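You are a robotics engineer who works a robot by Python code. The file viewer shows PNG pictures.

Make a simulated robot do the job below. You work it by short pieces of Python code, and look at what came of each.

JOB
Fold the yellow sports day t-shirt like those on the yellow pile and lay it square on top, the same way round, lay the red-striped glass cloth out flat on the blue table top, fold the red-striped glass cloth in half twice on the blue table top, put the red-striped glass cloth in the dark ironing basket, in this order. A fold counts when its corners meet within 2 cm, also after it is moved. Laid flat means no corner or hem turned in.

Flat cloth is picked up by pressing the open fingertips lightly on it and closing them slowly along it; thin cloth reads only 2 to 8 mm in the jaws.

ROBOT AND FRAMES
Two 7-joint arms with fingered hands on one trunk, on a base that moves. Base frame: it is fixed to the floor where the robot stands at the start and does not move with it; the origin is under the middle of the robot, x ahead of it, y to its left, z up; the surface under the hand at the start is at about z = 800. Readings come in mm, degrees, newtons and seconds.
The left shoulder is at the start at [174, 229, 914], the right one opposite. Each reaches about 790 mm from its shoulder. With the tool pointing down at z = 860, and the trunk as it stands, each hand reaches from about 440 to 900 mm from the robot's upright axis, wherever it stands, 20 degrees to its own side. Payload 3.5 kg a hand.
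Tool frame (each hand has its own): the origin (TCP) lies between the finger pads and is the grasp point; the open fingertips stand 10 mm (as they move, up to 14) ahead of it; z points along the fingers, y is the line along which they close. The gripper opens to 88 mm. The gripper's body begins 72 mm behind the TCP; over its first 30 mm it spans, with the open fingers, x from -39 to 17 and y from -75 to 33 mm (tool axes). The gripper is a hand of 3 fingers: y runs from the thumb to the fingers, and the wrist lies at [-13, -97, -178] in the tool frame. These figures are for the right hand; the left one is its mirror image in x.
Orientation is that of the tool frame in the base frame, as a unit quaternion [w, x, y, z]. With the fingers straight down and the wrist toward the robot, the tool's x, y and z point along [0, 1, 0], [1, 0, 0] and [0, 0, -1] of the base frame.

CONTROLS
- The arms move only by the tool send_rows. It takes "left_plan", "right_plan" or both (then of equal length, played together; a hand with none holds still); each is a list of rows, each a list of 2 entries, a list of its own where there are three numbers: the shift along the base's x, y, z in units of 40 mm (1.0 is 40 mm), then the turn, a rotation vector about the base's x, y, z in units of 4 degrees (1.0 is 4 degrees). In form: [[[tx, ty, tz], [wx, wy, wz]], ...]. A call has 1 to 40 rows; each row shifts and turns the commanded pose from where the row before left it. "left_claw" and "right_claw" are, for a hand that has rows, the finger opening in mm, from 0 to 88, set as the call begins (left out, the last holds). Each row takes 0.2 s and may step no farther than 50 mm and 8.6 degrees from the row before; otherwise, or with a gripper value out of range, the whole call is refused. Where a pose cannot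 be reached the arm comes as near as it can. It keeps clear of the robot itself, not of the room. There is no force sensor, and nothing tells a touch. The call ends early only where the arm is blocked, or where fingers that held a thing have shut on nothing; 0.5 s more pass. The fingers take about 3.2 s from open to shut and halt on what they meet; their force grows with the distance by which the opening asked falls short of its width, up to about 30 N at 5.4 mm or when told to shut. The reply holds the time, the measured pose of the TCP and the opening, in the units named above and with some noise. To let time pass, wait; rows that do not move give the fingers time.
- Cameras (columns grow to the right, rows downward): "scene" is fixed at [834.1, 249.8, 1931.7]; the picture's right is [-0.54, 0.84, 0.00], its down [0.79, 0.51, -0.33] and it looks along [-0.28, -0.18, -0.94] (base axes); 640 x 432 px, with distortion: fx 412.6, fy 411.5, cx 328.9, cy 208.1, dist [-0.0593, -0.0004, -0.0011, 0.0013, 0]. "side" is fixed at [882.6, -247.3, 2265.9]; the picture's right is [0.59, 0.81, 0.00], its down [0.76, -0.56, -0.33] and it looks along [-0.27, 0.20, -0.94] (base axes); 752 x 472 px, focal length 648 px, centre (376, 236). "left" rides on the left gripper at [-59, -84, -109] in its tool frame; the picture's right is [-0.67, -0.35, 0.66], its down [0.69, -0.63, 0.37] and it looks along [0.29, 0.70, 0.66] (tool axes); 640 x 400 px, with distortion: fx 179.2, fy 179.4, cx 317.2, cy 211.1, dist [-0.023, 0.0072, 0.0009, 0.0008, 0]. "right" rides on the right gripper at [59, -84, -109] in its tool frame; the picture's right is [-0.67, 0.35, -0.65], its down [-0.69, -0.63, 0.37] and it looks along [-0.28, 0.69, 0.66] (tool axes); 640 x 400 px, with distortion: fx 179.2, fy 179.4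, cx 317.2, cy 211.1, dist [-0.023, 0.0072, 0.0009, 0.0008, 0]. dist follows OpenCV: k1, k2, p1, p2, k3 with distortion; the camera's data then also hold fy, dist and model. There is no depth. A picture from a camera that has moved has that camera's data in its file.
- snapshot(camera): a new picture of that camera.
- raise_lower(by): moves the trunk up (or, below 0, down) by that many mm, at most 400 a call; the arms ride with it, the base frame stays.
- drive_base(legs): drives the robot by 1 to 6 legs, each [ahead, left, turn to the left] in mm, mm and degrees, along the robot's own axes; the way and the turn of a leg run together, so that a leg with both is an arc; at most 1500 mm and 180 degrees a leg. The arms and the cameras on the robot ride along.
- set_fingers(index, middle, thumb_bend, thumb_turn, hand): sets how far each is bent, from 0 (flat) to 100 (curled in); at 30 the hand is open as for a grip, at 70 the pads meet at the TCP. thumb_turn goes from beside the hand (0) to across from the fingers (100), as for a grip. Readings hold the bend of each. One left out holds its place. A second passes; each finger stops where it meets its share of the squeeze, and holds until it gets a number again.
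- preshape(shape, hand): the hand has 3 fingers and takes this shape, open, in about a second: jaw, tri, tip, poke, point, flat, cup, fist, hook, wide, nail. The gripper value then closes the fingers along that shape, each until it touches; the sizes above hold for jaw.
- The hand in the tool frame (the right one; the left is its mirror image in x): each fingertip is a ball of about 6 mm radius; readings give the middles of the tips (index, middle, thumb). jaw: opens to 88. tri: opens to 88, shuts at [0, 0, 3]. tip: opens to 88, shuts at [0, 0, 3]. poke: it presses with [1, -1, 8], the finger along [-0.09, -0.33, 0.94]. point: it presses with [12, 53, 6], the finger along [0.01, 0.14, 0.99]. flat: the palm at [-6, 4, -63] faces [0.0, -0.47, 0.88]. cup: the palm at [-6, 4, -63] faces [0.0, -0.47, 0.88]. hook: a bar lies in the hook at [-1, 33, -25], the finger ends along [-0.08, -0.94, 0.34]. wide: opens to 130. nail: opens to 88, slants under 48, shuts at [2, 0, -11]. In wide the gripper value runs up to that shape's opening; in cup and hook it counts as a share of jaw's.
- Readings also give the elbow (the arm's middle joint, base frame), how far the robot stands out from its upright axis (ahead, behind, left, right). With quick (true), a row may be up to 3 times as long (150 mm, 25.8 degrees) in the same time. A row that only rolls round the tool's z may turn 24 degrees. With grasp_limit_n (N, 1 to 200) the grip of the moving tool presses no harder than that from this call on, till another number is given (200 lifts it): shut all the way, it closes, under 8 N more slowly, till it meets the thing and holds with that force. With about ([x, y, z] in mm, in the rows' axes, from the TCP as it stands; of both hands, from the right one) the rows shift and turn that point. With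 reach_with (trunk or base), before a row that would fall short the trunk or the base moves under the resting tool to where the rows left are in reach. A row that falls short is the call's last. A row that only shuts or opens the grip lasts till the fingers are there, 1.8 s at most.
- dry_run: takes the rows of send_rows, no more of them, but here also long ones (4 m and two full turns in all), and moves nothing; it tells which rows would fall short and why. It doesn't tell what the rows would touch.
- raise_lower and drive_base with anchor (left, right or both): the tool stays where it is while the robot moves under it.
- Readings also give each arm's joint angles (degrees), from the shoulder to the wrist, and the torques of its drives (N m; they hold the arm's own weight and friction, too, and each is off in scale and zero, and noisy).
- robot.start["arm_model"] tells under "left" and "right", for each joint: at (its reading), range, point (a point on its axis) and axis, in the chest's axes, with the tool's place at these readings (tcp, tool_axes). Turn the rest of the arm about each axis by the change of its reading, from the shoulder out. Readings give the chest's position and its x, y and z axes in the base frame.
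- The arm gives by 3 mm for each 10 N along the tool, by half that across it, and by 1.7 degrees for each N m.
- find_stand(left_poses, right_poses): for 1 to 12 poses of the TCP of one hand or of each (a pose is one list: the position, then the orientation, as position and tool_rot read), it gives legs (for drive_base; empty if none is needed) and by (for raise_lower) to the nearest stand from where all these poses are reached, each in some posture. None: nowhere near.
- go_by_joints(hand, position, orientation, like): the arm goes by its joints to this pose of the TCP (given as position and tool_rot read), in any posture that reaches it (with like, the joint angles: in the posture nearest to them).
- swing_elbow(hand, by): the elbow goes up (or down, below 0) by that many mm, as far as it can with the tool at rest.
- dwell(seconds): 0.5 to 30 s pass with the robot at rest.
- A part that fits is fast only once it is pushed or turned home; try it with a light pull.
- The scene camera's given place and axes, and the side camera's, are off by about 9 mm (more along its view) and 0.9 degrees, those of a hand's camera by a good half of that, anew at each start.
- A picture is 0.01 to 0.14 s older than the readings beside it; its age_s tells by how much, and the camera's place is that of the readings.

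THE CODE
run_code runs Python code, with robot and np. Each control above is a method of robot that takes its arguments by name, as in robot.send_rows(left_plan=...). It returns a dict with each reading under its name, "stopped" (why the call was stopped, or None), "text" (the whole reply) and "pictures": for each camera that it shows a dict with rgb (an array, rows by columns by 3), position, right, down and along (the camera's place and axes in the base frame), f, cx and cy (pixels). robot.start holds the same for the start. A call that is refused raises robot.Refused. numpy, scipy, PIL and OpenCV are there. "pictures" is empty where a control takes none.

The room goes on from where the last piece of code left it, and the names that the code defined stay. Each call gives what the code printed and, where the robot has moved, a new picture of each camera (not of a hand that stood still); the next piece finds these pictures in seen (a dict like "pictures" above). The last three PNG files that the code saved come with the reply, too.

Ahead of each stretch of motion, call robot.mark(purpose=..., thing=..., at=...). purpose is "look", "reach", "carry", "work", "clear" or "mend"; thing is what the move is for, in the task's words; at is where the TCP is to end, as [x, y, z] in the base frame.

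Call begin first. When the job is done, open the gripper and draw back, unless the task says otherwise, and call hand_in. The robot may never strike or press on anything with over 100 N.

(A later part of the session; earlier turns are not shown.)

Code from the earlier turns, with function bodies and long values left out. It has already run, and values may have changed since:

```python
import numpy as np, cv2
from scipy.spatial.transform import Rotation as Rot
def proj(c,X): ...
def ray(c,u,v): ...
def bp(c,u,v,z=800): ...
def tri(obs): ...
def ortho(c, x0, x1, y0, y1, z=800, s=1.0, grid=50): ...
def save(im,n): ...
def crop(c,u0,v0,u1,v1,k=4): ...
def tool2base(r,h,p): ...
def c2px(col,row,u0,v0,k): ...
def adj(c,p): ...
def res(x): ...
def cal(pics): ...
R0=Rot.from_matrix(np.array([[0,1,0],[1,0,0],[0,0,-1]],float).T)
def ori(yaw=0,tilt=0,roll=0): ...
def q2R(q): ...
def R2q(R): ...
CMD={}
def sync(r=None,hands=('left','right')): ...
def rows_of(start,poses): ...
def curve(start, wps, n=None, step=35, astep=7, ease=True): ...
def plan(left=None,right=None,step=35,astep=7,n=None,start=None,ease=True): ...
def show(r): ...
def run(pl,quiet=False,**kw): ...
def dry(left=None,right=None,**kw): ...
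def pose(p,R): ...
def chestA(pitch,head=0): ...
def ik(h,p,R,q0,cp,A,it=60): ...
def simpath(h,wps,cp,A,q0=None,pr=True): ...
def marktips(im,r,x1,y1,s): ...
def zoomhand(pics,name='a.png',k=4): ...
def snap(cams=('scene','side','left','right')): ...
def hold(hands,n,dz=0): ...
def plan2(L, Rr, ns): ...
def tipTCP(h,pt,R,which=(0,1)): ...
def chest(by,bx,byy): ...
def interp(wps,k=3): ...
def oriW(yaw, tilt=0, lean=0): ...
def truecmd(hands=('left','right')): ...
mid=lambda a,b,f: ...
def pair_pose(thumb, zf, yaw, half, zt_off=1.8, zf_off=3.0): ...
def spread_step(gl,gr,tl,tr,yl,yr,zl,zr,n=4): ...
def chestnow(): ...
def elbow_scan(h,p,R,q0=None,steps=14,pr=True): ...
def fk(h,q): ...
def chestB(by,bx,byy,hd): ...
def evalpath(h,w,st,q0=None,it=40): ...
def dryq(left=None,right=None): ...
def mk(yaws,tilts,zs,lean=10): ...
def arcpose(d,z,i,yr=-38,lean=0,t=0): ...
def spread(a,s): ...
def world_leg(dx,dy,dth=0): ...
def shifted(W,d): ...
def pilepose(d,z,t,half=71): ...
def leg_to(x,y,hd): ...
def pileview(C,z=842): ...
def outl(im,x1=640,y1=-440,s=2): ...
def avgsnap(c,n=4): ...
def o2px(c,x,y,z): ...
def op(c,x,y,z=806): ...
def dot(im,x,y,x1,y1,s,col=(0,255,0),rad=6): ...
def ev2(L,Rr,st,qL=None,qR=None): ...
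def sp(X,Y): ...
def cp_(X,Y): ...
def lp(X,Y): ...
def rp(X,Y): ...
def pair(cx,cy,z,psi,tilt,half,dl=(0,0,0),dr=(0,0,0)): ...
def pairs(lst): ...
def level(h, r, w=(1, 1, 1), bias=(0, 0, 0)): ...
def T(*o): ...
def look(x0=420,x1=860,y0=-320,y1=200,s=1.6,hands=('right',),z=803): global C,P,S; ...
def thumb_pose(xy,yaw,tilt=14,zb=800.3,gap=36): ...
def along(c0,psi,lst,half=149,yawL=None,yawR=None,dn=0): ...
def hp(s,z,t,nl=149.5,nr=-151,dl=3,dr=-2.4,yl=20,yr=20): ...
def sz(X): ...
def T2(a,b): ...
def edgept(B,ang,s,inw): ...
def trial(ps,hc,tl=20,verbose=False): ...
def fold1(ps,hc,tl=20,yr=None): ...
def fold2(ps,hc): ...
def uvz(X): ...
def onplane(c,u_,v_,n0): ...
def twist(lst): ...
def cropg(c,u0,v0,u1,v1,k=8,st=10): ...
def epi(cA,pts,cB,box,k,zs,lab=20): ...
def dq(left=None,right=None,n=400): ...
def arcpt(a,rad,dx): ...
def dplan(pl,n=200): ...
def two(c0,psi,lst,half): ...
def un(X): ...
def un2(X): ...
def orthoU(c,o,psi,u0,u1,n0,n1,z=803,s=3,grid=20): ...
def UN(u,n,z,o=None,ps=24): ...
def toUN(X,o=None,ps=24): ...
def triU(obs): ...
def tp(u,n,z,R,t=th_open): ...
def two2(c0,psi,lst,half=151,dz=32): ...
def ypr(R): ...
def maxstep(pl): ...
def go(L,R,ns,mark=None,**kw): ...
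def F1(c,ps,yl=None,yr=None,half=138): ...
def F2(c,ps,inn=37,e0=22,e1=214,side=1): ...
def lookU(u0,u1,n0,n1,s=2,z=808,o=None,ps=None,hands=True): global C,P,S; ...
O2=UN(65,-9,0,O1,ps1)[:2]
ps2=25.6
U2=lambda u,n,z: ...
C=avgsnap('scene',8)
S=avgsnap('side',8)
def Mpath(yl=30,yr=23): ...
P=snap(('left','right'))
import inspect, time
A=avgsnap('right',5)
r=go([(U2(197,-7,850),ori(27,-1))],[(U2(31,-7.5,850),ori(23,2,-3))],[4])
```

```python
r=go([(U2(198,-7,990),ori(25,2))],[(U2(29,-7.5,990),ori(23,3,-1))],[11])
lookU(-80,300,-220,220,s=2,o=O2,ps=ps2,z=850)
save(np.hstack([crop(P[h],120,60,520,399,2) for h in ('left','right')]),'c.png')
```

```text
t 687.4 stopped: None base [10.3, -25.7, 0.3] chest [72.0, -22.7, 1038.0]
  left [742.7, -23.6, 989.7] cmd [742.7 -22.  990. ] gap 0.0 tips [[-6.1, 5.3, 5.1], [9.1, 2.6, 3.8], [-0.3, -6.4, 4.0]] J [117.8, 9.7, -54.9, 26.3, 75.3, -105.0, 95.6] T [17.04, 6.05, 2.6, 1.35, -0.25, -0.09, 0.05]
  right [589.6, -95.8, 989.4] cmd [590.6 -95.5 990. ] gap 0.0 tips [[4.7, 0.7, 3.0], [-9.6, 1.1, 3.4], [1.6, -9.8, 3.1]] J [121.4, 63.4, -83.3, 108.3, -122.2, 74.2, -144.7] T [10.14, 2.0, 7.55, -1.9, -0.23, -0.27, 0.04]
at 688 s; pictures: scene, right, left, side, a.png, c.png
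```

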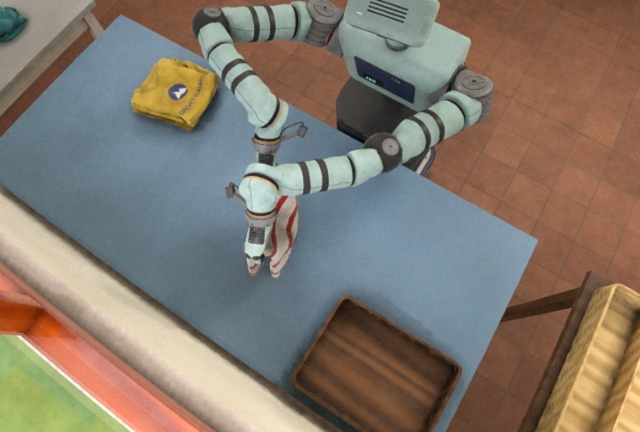

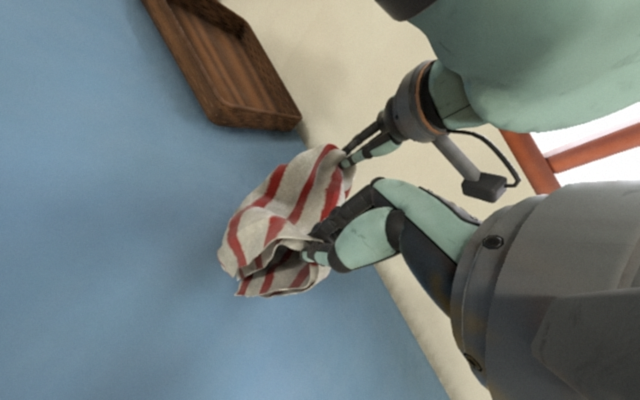

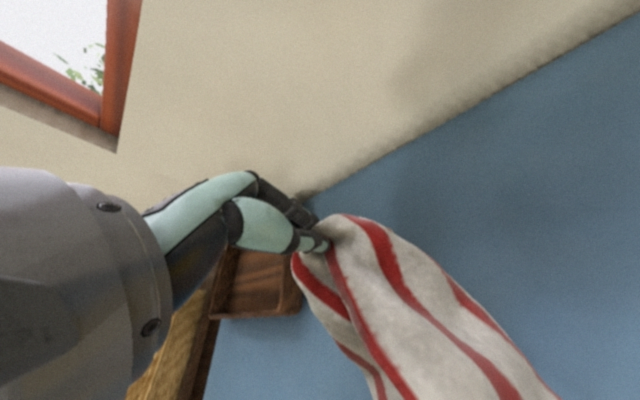

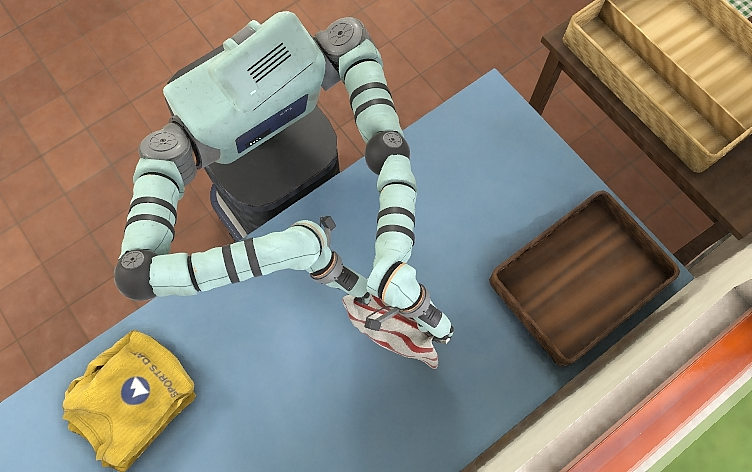

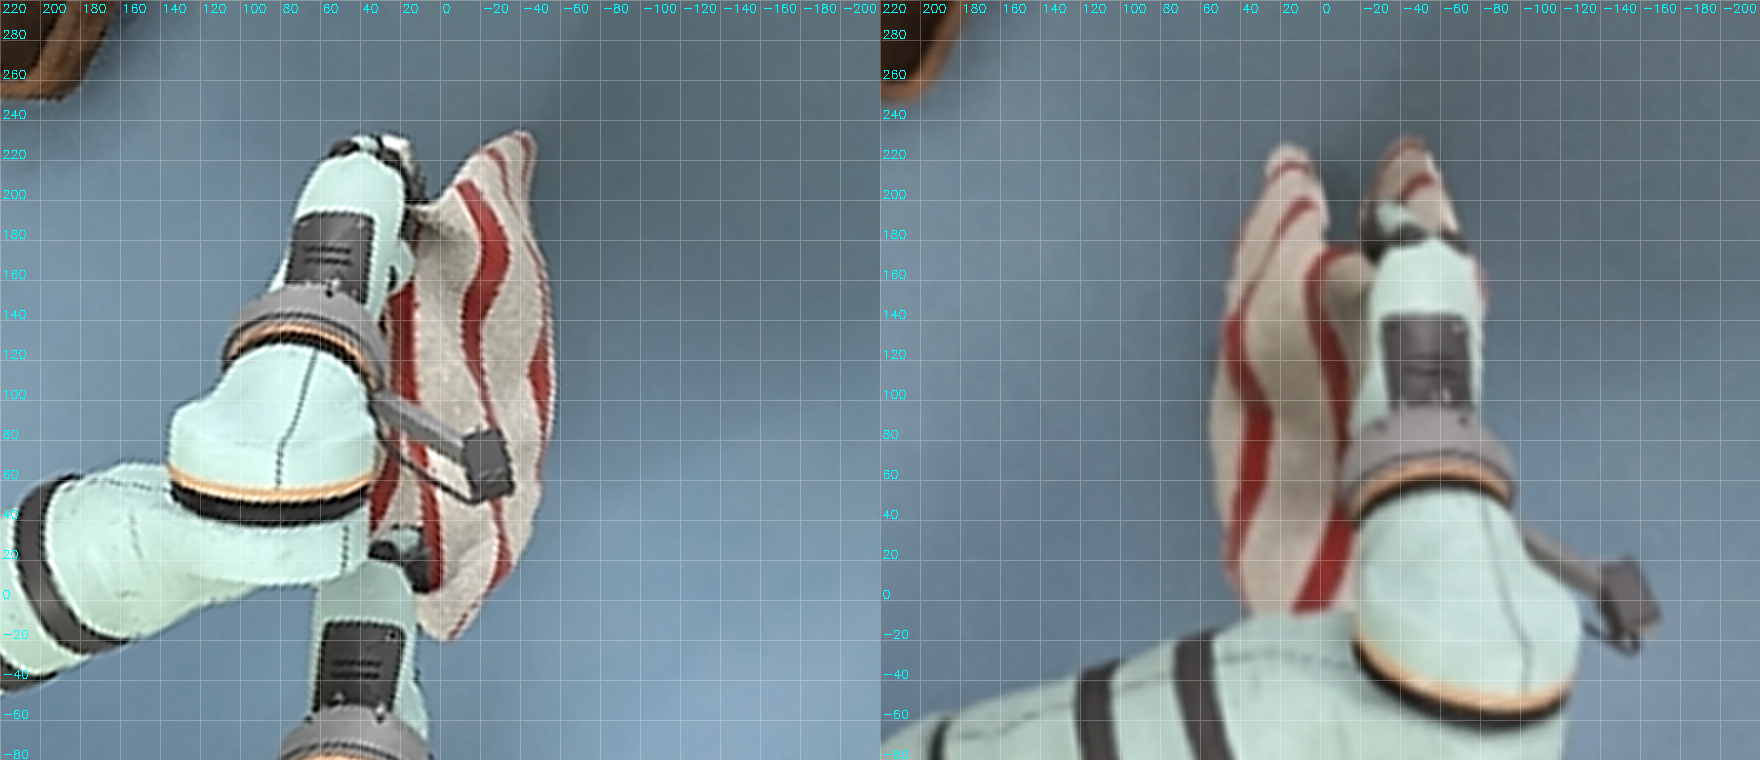

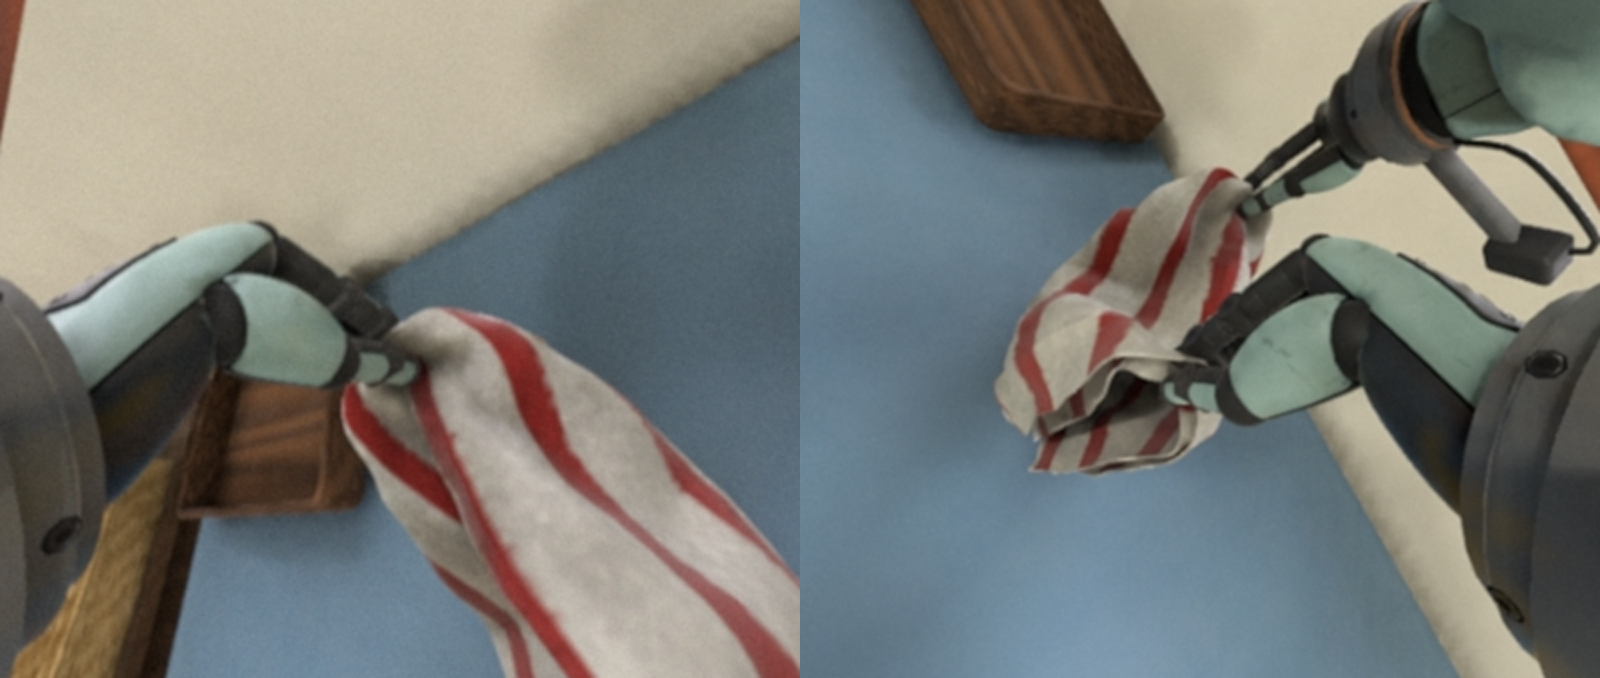

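```python
A=avgsnap('right',5); B=avgsnap('left',4)
save(crop(A,205,190,345,310,9),'c.png')
print(proj(S,U2(115,0,900)),proj(C,U2(115,0,900)))
save(np.hstack([crop(S,330,270,470,390,6),crop(C,220,170,330,290,6)]),'b.png')
```

```text
[396.85691501 320.06820455] [273.12860509 230.7040095 ]
at 688 s; pictures: c.png, b.png
```

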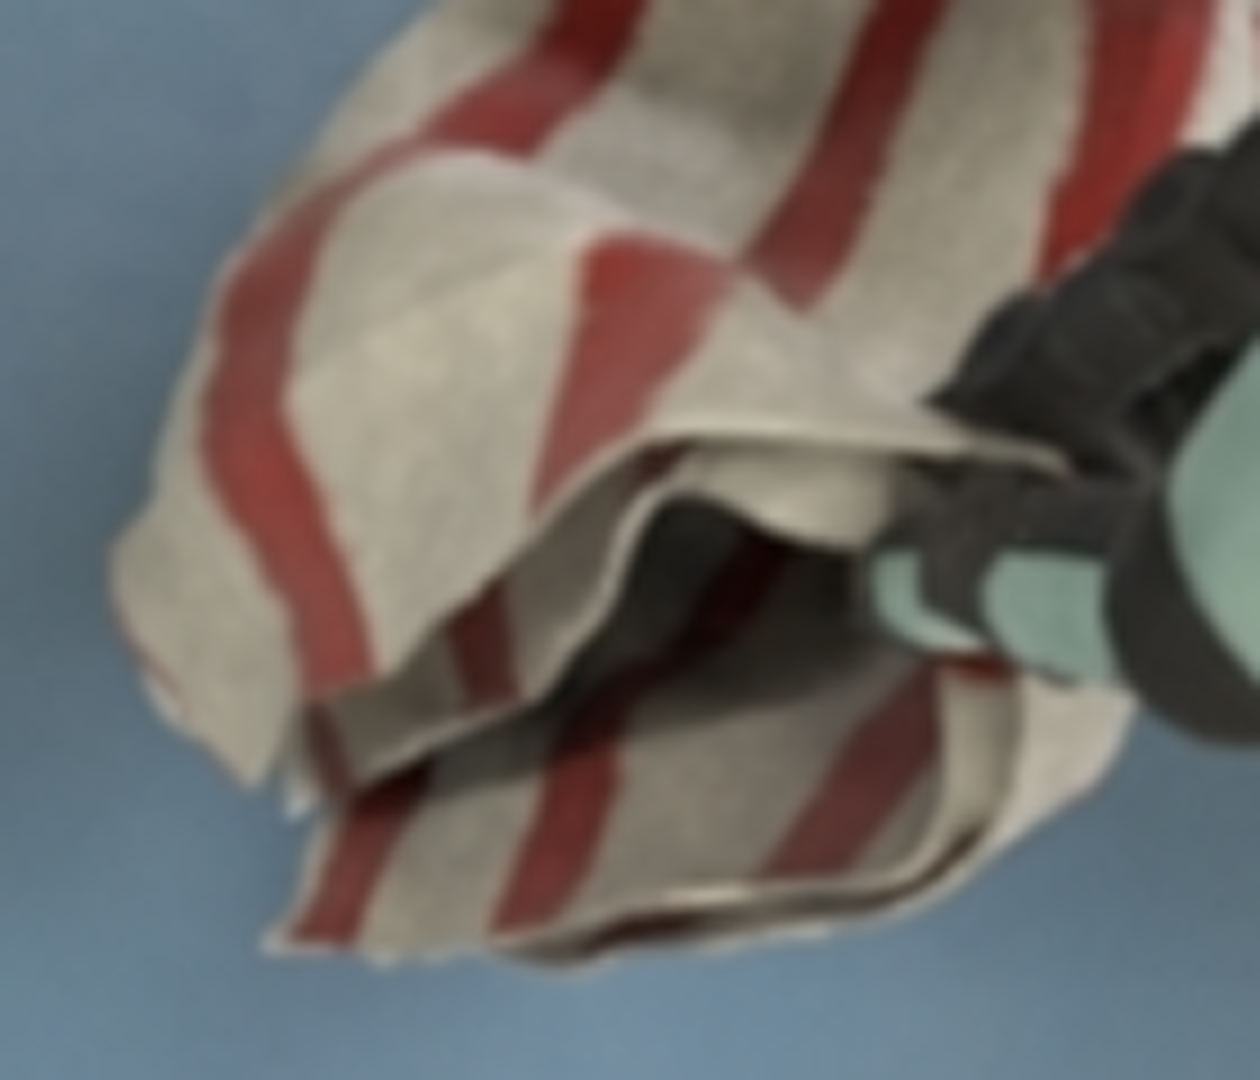

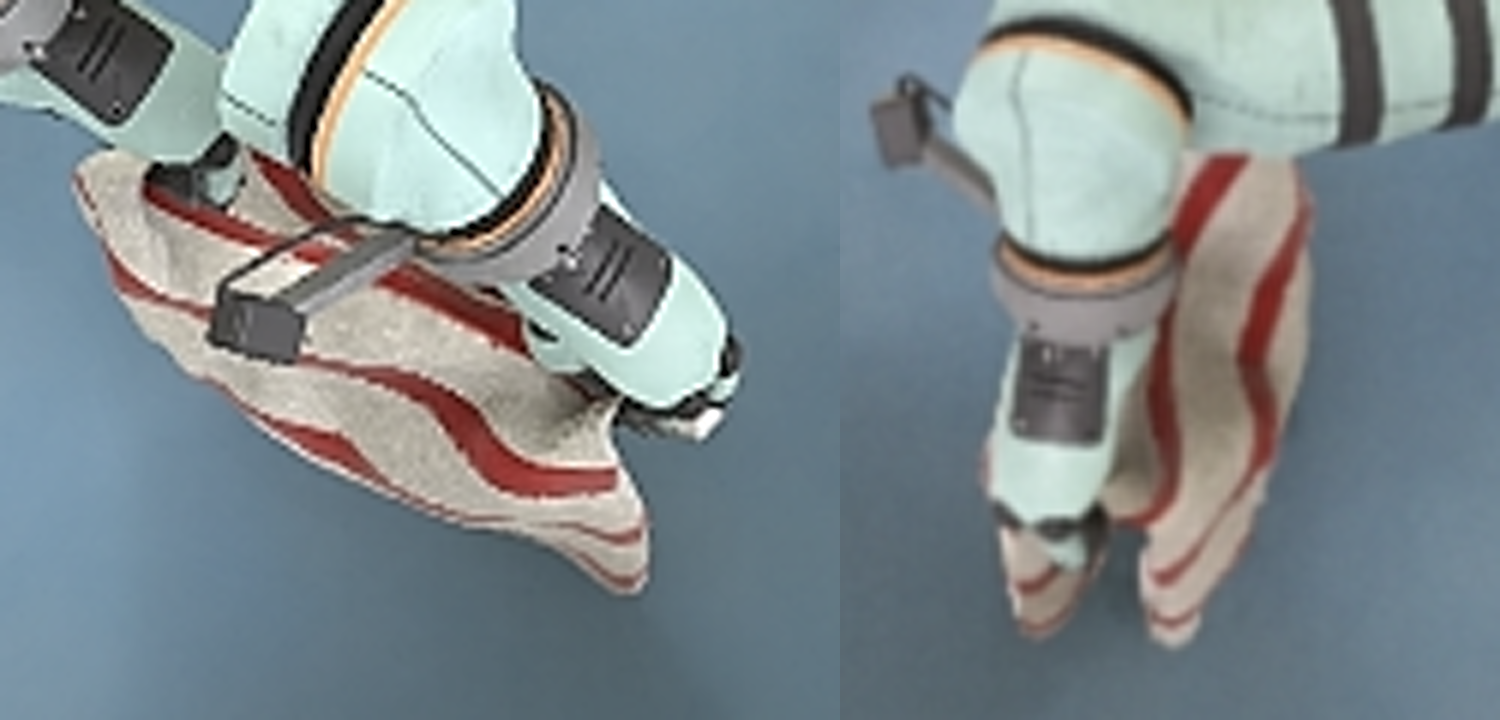

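```python
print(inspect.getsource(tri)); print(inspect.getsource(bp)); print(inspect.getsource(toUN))
for nm,px in (('Lout',(232.8,277.2)),('Lin',(237.8,280.6)),('Rin',(234.4,295.0)),('Rout',(247.2,297.2))):
    print(nm,[np.round(toUN(bp(A,px,z),O2,ps2),0) for z in (825,840,855)])
```

```text
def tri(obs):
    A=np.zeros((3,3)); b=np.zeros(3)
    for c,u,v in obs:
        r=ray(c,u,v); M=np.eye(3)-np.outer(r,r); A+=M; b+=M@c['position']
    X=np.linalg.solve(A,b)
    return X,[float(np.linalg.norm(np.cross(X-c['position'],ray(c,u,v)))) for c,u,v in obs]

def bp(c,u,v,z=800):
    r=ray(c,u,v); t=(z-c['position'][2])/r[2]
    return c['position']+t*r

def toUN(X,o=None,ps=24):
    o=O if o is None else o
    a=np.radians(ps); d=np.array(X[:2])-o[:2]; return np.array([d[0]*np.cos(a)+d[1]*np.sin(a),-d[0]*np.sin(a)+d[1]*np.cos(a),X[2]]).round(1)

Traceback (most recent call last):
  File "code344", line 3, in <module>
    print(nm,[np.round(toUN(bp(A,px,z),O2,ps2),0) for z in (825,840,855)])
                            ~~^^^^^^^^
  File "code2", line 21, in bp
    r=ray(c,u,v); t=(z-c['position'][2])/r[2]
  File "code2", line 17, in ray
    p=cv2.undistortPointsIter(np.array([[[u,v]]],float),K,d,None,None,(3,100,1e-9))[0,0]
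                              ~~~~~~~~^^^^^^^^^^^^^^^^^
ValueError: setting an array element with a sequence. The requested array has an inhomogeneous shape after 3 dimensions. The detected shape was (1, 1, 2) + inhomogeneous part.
at 688 s; pictures: none, as the robot has not moved
```

```python
for nm,px in (('Lout',(232.8,277.2)),('Lin',(237.8,280.6)),('Rin',(234.4,295.0)),('Rout',(247.2,297.2))):
    print(nm,[toUN(bp(A,*px,z),O2,ps2) for z in (825,840,855)])
for nm,a,b in (('noseR',(435.8,369.2),(253.3,275.8)),('noseL',(447.5,342.5),(275.8,277.5))):
    X,e=tri([(S,*a),(C,*b)]); print(nm,toUN(X,O2,ps2),e)
```

```text
Lout [array([ 26.2,  -2.5, 825. ]), array([ 21.4,   0.9, 840. ]), array([ 16.6,   4.4, 855. ])]
Lin [array([ 26.1, -11.2, 825. ]), array([ 21.2,  -7.3, 840. ]), array([ 16.4,  -3.3, 855. ])]
Rin [array([  8.5, -18.1, 825. ]), array([  4.7, -13.7, 840. ]), array([ 8.00e-01, -9.40e+00,  8.55e+02])]
Rout [array([ 14.5, -35.7, 825. ]), array([ 10.3, -30.4, 840. ]), array([  6.2, -25.1, 855. ])]
noseR [232.5 -43.4 841.6] [2.5459919564633746, 2.545991956463278]
noseL [229.9  18.8 849.7] [1.946035827834024, 1.9460358278340266]
at 688 s; pictures: none, as the robot has not moved
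```

```python
for h in ('left','right'):
    print(h,[j['range'] for j in robot.start['arm_model'][h]['joints']] if 'joints' in robot.start['arm_model'][h] else robot.start['arm_model'][h])
R_=ori(25.6,0,30); print('tool z in UN', np.round([R_.apply([0,0,1])@np.array([np.cos(np.radians(25.6)),np.sin(np.radians(25.6)),0]),R_.apply([0,0,1])@np.array([-np.sin(np.radians(25.6)),np.cos(np.radians(25.6)),0]),R_.apply([0,0,1])[2]],2))
```

```text
left {'at': [163.14, 90.57, -68.42, 103.41, 164.36, -147.08, 110.26], 'range': [[-66.0, 170.0], [-23.0, 147.0], [-147.0, 147.0], [2.0, 144.0], [-164.0, 164.0], [-164.0, 164.0], [-172.0, 172.0]], 'point': [[35.1, 172.7, -0.4], [40.7, 228.6, 36.9], [48.0, 304.0, 86.1], [62.0, 464.3, 225.3], [53.2, 418.6, 309.1], [31.1, 279.3, 442.9], [81.6, 279.3, 420.9]], 'axis': [[0.0016, -0.9553, -0.2958], [-0.9584, -0.0859, 0.2723], [-0.0801, -0.8344, -0.5453], [0.992, -0.1204, 0.0385], [0.1136, 0.7167, -0.688], [-0.7833, 0.2985, -0.5453], [-0.9168, -0.0005, 0.3994]], 'slides': [False, False, False, False, False, False, False], 'tcp': [203.0, 266.6, 335.7], 'tool_axes': [[-0.0009, 1.0, -0.001], [0.8707, 0.0013, 0.4919], [0.4919, -0.0004, -0.8707]]}
right {'at': [157.83, 78.91, -67.77, 112.43, -125.57, 133.57, -159.71], 'range': [[-66.0, 170.0], [-23.0, 147.0], [-147.0, 147.0], [2.0, 144.0], [-164.0, 164.0], [-164.0, 164.0], [-172.0, 172.0]], 'point': [[35.2, -173.3, -0.5], [42.5, -229.4, 36.2], [58.4, -293.7, 97.6], [94.0, -424.0, 262.0], [88.1, -352.7, 326.0], [66.8, -177.0, 406.3], [117.2, -177.1, 384.3]], 'axis': [[-0.0013, -0.9554, 0.2953], [0.9279, -0.1113, -0.3559], [0.1754, -0.7119, 0.68], [-0.9834, -0.1594, 0.0869], [-0.11, 0.9039, 0.4134], [0.3386, 0.812, -0.4754], [0.9165, -0.0004, -0.4001]], 'slides': [False, False, False, False, False,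 False, False], 'tcp': [238.5, -164.4, 299.0], 'tool_axes': [[0.0004, 1.0, -0.0001], [0.8711, -0.0003, 0.4911], [0.4911, -0.0003, -0.8711]]}
tool z in UN [ 0.    0.5  -0.87]
at 688 s; pictures: none, as the robot has not moved
```

```python
def oriR(yaw,tilt,roll):
    return Rot.from_euler('z',yaw,degrees=True)*Rot.from_euler('x',roll,degrees=True)*Rot.from_euler('y',-tilt,degrees=True)*R0
def pair(M,psi,z,roll,tl=2,tr=3,sep=169):
    uu=np.array([np.cos(np.radians(psi)),np.sin(np.radians(psi)),0]); M=np.array([M[0],M[1],z],float)
    return (M+uu*sep/2,oriR(psi-0.6,tl,roll)),(M-uu*sep/2,oriR(psi-2.6,tr,roll))
M0=(CMD['left'][0]+CMD['right'][0])/2; print(M0)
```

```text
[666.64881507 -58.7224776  990.        ]
at 688 s; pictures: none, as the robot has not moved
```

```python
st0=(112.7,10.3,-25.7,0.3)
import itertools
def maxroll(M,psi,sg,z=840,st=st0,tl=2,tr=3):
    out=[]
    for i,h in enumerate(('left','right')):
        q=None; best=-1
        w=[pair((M0[:2]+np.array(M))/2,(psi+25.6)/2,930,0,tl,tr)[i]]
        e,q=evalpath(h,w,st,it=25)
        for ph in range(0,91,15):
            e,q=evalpath(h,[pair(M,psi,z,sg*ph,tl,tr)[i]],st,q0=q,it=25)
            if e[0]<=2: best=ph
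            elif ph>=30: break
        out.append(best)
    return out
t0=time.time()
for sg in (-1,1):
    for psi in (0,25,50):
        row=[]
        for M in ((560,-200),(560,-50),(560,100),(650,-200),(650,-50),(620,80)):
            row.append(maxroll(M,psi,sg))
        print(sg,psi,row)
print(time.time()-t0)
```

```text
-1 0 [[90, 90], [90, 90], [90, 45], [-1, 90], [90, 75], [90, 45]]
-1 25 [[90, 15], [90, 90], [90, 75], [90, 60], [90, 90], [90, 90]]
-1 50 [[90, 30], [15, 15], [90, 90], [90, 30], [90, 30], [90, 90]]
1 0 [[0, 90], [60, 15], [90, 30], [-1, 90], [15, 90], [90, 30]]
1 25 [[0, 30], [30, 90], [90, 90], [-1, 30], [0, 75], [45, 90]]
1 50 [[0, -1], [30, 15], [60, 45], [-1, -1], [0, 0], [30, 15]]
1.9419410228729248
at 688 s; pictures: none, as the robot has not moved
```

```python
def pr(u,n,z,roll,psi=25.6,**k):
    return pair(U2(u,n,0)[:2],psi,z,roll,**k)
WP=[pr(95,-35,970,-8),pr(95,80,945,-30),pr(95,135,900,-52),pr(95,160,857,-62)]
pl=plan2([w[0] for w in WP],[w[1] for w in WP],[4,10,7,5]); print(maxstep(pl)); print(dplan(pl))
for w in WP:
    print('cam',(w[1][0]+w[1][1].apply([59,-84,-109])).round(), 'wristR',(w[1][0]+w[1][1].apply([-13,-97,-178])).round(),'wristL',(w[0][0]+w[0][1].apply([13,-97,-178])).round())
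for i,h in enumerate(('left','right')):
    q=None
    for w in WP:
        e,q=evalpath(h,[w[i]],st0,q0=q); cp,A_=chestB(*st0); pts=fk(h,q)[3]
        print(h,e,q.round(),(cp+A_@pts[3]).round())
```

```text
(np.float64(15.3), np.float64(3.1))
right hand would fall short: row 21, 24, 25, 26 (row 21: the arm would meet the robot's body; short by 6.0 mm and 2.0 degrees; another posture of the arm reaches the last pose; with reach_with the rob
cam [ 475.  -96. 1065.] wristR [ 484. -159. 1143.] wristL [ 629.  -65. 1141.]
cam [ 413.   36. 1006.] wristR [ 409.    3. 1101.] wristL [ 553.   94. 1090.]
cam [383.  99. 918.] wristR [ 365.  101. 1017.] wristL [510. 186. 997.]
cam [372. 123. 854.] wristR [347. 141. 950.] wristL [493. 222. 927.]
left [0] [ 113.   11.  -55.   35.   74. -101.  103.] [ 417.  118. 1079.]
left [0] [ 87.  44. -46.  94.  72. -97. 124.] [406. 322. 996.]
left [0] [ 60.  51. -32. 109.  52. -70. 123.] [332. 394. 910.]
left [0] [ 44.  47. -24. 109.  41. -53. 116.] [280. 400. 853.]
right [0] [ 126.   66.  -93.  112. -125.   71. -144.] [ 356. -414. 1177.]
right [0] [ 143.   35. -106.  110. -134.   88. -131.] [ 374. -250. 1232.]
right [0] [ 150.    7. -117.   97. -130.   97. -133.] [ 338. -105. 1214.]
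right [0] [ 148.   -9. -122.   87. -129.  100. -136.] [ 315.  -44. 1166.]
at 688 s; pictures: scene, side
```

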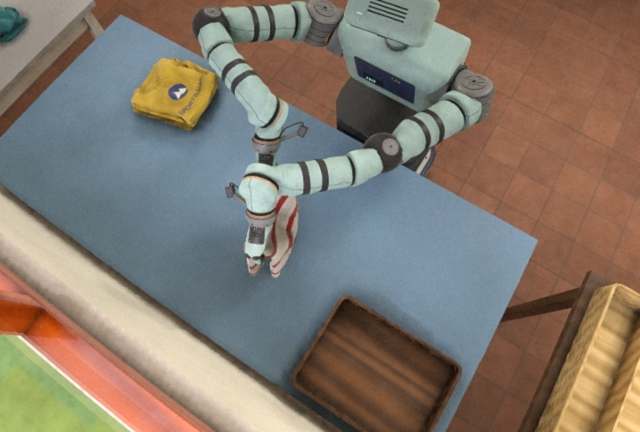

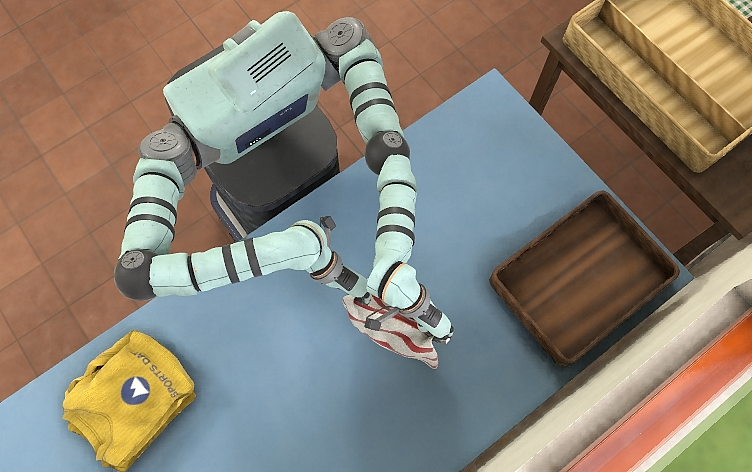

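```python
print(dq([w[0] for w in WP],[w[1] for w in WP],n=900))
def laypath(Mend,psi,rolls=(-8,-30,-52,-62),**k):
    nn=np.array([-np.sin(np.radians(psi)),np.cos(np.radians(psi))]); Mend=np.array(Mend,float)
    return [pair(Mend+nn*d,psi,z,ro,**k) for d,z,ro in zip((-195,-80,-25,0),(970,945,900,857),rolls)]
print(U2(95,160,0))
for psi in (25.6,35,45):
    for Me in ((580,20),(610,60),(560,-20),(600,0),(630,90)):
        W=laypath(Me,psi)
        t=dq([w[0] for w in W],[w[1] for w in W],n=110)
        print(psi,Me,t)
```

```text
right hand would fall short: row 3, 4 (row 3: the arm would meet the robot's body; short by 6.0 mm and 2.0 degrees; another posture of the arm reaches the last pose; with reach_with the robot looks for a place from which the rows are in reach)
[577.69857184  84.11542609   0.        ]
25.6 (580, 20) left hand would fall short: row 1 (row 1: the arm would meet the robot's body; short by 79.0 mm and 6.0 degree | right hand would fall short: row 4 (row 4: the arm would meet the robot's body; short by 25.0 mm and 5.0 degre
25.6 (610, 60) left hand would fall short: row 1 (row 1: the arm is stretched; short by 55.0 mm and 7.0 degrees; another post | right hand would fall short: row 4 (row 4: the arm would meet the robot's body; short by 36.0 mm and 7.0 degre
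25.6 (560, -20) left hand would fall short: row 1 (row 1: the arm would meet the robot's body; short by 116.0 mm and 6.0 degre
25.6 (600, 0) left hand would fall short: row 1 (row 1: the arm is stretched; short by 109.0 mm and 7.0 degrees; another pos
25.6 (630, 90) left hand would fall short: row 1 (row 1: the arm would meet the robot's body; short by 50.0 mm and 7.0 degree | right hand would fall short: row 3, 4 (row 3: the arm would meet the robot's body; short by 7.0 mm and 2.0 deg
35 (580, 20) left hand would fall short: row 1 (row 1: the arm is stretched; short by 67.0 mm and 11.0 degrees; another pos
35 (610, 60) left hand would fall short: row 1 (row 1: the arm is stretched; short by 54.0 mm and 11.0 degrees; another pos | right hand would fall short: row 4 (row 4: the arm would meet the robot's body; short by 13.0 mm and 2.0 degre
35 (560, -20) left hand would fall short: row 1 (row 1: the arm is stretched; short by 98.0 mm and 11.0 degrees; another pos
35 (600, 0) left hand would fall short: row 1, 2 (row 1: the arm is stretched; short by 93.0 mm and 11.0 degrees; another 
35 (630, 90) left hand would fall short: row 1 (row 1: the arm is stretched; short by 63.0 mm and 11.0 degrees; another pos | right hand would fall short: row 4 (row 4: the arm would meet the robot's body; short by 37.0 mm and 7.0 degre
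45 (580, 20) left hand would fall short: row 1 (row 1: the arm is stretched; short by 50.0 mm and 19.0 degrees; another pos | right hand would fall short: row 1 (row 1: joint 7 at its end (1 is at the shoulder); short by 30.0 mm and 6.0
45 (610, 60) left hand would fall short: row 1 (row 1: the arm is stretched; short by 63.0 mm and 19.0 degrees; another pos | right hand would fall short: row 1, 4 (row 1: joint 7 at its end (1 is at the shoulder); short by 30.0 mm and 
45 (560, -20) left hand would fall short: row 1 (row 1: the arm would meet the robot's body; short by 73.0 mm and 19.0 degre | right hand would fall short: row 1 (row 1: joint 7 at its end (1 is at the shoulder); short by 34.0 mm and 6.0
45 (600, 0) left hand would fall short: row 1, 2 (row 1: the arm is stretched; short by 77.0 mm and 20.0 degrees; another  | right hand would fall short: row 1 (row 1: joint 7 at its end (1 is at the shoulder); short by 49.0 mm and 8.0
45 (630, 90) left hand would fall short: row 1, 2 (row 1: the arm is stretched; short by 87.0 mm and 20.0 degrees; another  | right hand would fall short: row 1, 4 (row 1: joint 7 at its end (1 is at the shoulder); short by 35.0 mm and
at 688 s; pictures: scene, side
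```

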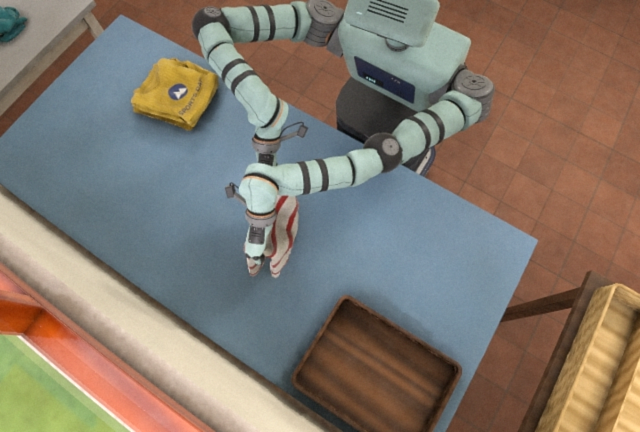

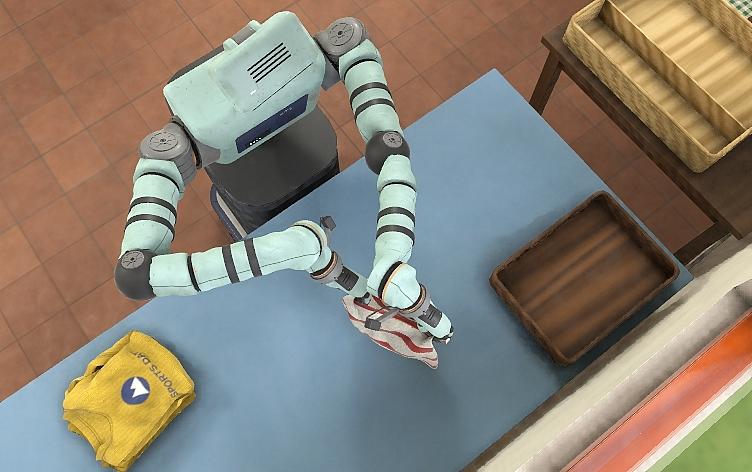

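```python
def laypath2(u,n,psi=25.6,**k):
    nn=np.array([-np.sin(np.radians(psi)),np.cos(np.radians(psi))]); Mend=U2(u,n,0)[:2]
    return [pair(Mend+nn*d,psi,z,ro,**k) for d,z,ro in zip((-170,-80,-25,0),(975,945,900,857),(-25,-33,-52,-62))]
for psi in (20,25.6,32):
  for u in (55,75,95):
    for n in (80,100,120):
        W=laypath2(u,n,psi)
        pl=plan2([w[0] for w in W],[w[1] for w in W],[6,8,7,5])
        print(psi,u,n,dplan(pl)[:130].replace('\n',' '))
```

```text
20 55 80 right hand would fall short: row 25 (row 25: the arm would meet the robot's body; short by 10.0 mm and 2.0 degrees; another postur
20 55 100 right hand would fall short: row 24, 25, 26 (row 24: the arm would meet the robot's body; short by 10.0 mm and 2.0 degrees; anothe
20 55 120 right hand would fall short: row 23, 24, 25, 26 (row 23: the arm would meet the robot's body; short by 10.0 mm and 2.0 degrees; an
20 75 80 right hand would fall short: row 25 (row 25: the arm would meet the robot's body; short by 9.0 mm and 2.0 degrees; another posture
20 75 100 right hand would fall short: row 24, 25, 26 (row 24: the arm would meet the robot's body; short by 10.0 mm and 2.0 degrees; anothe
20 75 120 right hand would fall short: row 22, 25, 26 (row 22: the arm would meet the robot's body; short by 4.0 mm and 1.0 degrees; another
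20 95 80 left hand would fall short: row 3 (row 3: the arm would meet the robot's body; short by 19.0 mm and 4.0 degrees; another posture o
20 95 100 right hand would fall short: row 23, 26 (row 23: the arm would meet the robot's body; short by 9.0 mm and 2.0 degrees; another pos
20 95 120 right hand would fall short: row 22, 25, 26 (row 22: the arm would meet the robot's body; short by 7.0 mm and 2.0 degrees; another
25.6 55 80 every row is in reach
25.6 55 100 right hand would fall short: row 25 (row 25: the arm would meet the robot's body; short by 9.0 mm and 2.0 degrees; another posture
25.6 55 120 right hand would fall short: row 24, 25, 26 (row 24: the arm would meet the robot's body; short by 10.0 mm and 2.0 degrees; anothe
25.6 75 80 every row is in reach
25.6 75 100 right hand would fall short: row 25 (row 25: the arm would meet the robot's body; short by 9.0 mm and 2.0 degrees; another posture
25.6 75 120 right hand would fall short: row 24, 25, 26 (row 24: the arm would meet the robot's body; short by 9.0 mm and 2.0 degrees; another
25.6 95 80 left hand would fall short: row 1, 2 (row 1: the arm would meet the robot's body; short by 6.0 mm and 1.0 degrees; another posture
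25.6 95 100 right hand would fall short: row 25 (row 25: the arm would meet the robot's body; short by 9.0 mm and 2.0 degrees; another posture
25.6 95 120 right hand would fall short: row 23, 26 (row 23: the arm would meet the robot's body; short by 7.0 mm and 1.0 degrees; another pos
32 55 80 every row is in reach
32 55 100 every row is in reach
32 55 120 right hand would fall short: row 25 (row 25: the arm would meet the robot's body; short by 10.0 mm and 2.0 degrees; another postur
32 75 80 every row is in reach
32 75 100 every row is in reach
32 75 120 right hand would fall short: row 25 (row 25: the arm would meet the robot's body; short by 10.0 mm and 2.0 degrees; another postur
32 95 80 left hand would fall short: row 1, 2, 3 (row 1: the arm is stretched; short by 7.0 mm and 1.0 degrees; another posture of the arm 
32 95 100 every row is in reach
32 95 120 right hand would fall short: row 25 (row 25: the arm would meet the robot's body; short by 10.0 mm and 2.0 degrees; another postur
at 688 s; pictures: scene, side
```

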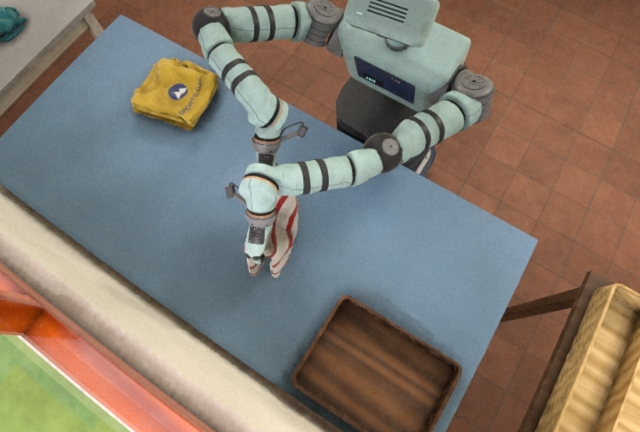

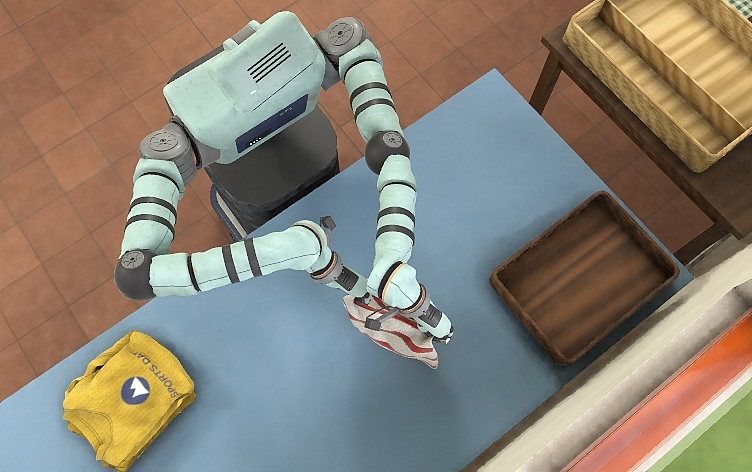

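```python
ps3=32.0; O3=U2(65,80,0)[:2]
U3=lambda u,n,z: UN(u,n,z,O3,ps3)
def pr3(n,z,roll,u=0,**k): return pair(U3(u,n,0)[:2],ps3,z,roll,**k)
W=[pr3(-170,988,-25),pr3(-80,945,-33),pr3(-25,900,-52),pr3(0,857,-62),pr3(15,850,-64)]
pl=plan2([w[0] for w in W],[w[1] for w in W],[8,8,7,5,2]); print(dplan(pl))
for i,h in enumerate(('left','right')):
    q=None
    for w in W:
        e,q=evalpath(h,[w[i]],st0,q0=q); cp,A_=chestB(*st0); pts=fk(h,q)[3]
        print(h,e,q.round(),(cp+A_@pts[3]).round())
r=go([W[0][0]],[W[0][1]],[9],mark=('work',))
def look3(z=830,u0=-180,u1=180,n0=-300,n1=80):
    lookU(u0,u1,n0,n1,s=2.2,o=O3,ps=ps3,z=z)
    save(np.hstack([crop(P[h],120,60,520,399,2) for h in ('left','right')]),'c.png')
look3()
```

```text
left hand would fall short: row 3 (row 3: the arm would meet the robot's body; short by 7.0 mm and 2.0 degrees; another posture of the arm reaches the last pose; with reach_with the robot looks for a  | right hand would fall short: row 30 (row 30: the arm would meet the robot's body; short by 7.0 mm and 1.0 degrees; another posture of the arm reaches the last pose; with reach_with the robot looks for
left [0] [113.  11. -54.  39.  68. -92. 118.] [ 416.  116. 1075.]
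left [0] [  92.   32.  -50.   85.   66. -102.  137.] [425. 254. 999.]
left [0] [ 67.  37. -38. 106.  43. -86. 138.] [369. 323. 895.]
left [0] [ 49.  32. -29. 109.  26. -69. 130.] [308. 326. 821.]
left [0] [ 43.  27. -22. 110.  25. -66. 121.] [281. 314. 794.]
right [0] [ 133.   71. -101.  113. -130.   72. -158.] [ 333. -430. 1195.]
right [0] [ 140.   53. -110.  121. -142.   82. -138.] [ 364. -344. 1224.]
right [0] [ 148.   24. -122.  118. -146.   93. -126.] [ 361. -190. 1238.]
right [0] [ 149.    5. -128.  112. -142.   95. -122.] [ 342. -101. 1205.]
right [0] [ 150.   -0. -128.  109. -139.   96. -121.] [ 330.  -79. 1196.]
t 691.4 stopped: None base [10.3, -25.7, 0.3] chest [71.7, -22.9, 1038.7]
  left [747.3, -101.5, 987.8] cmd [ 747.  -100.4  988. ] gap 0.0 tips [[-6.6, 5.0, 4.1], [9.0, 1.8, 3.8], [-0.3, -6.4, 4.0]] J [114.1, 11.9, -59.0, 40.8, 72.3, -92.0, 120.3] T [17.48, 5.26, 3.6, 0.84, -0.38, 0.09, 0.03]
  right [602.8, -190.5, 987.6] cmd [ 603.6 -189.9  988. ] gap 0.0 tips [[4.7, 1.9, 3.4], [-9.6, 1.1, 3.4], [1.6, -9.8, 3.1]] J [126.1, 72.1, -92.9, 115.0, -133.7, 77.3, -161.0] T [9.48, 0.91, 7.12, -2.05, -0.32, -0.19, 0.04]
at 693 s; pictures: scene, right, left, side, a.png, c.png
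```

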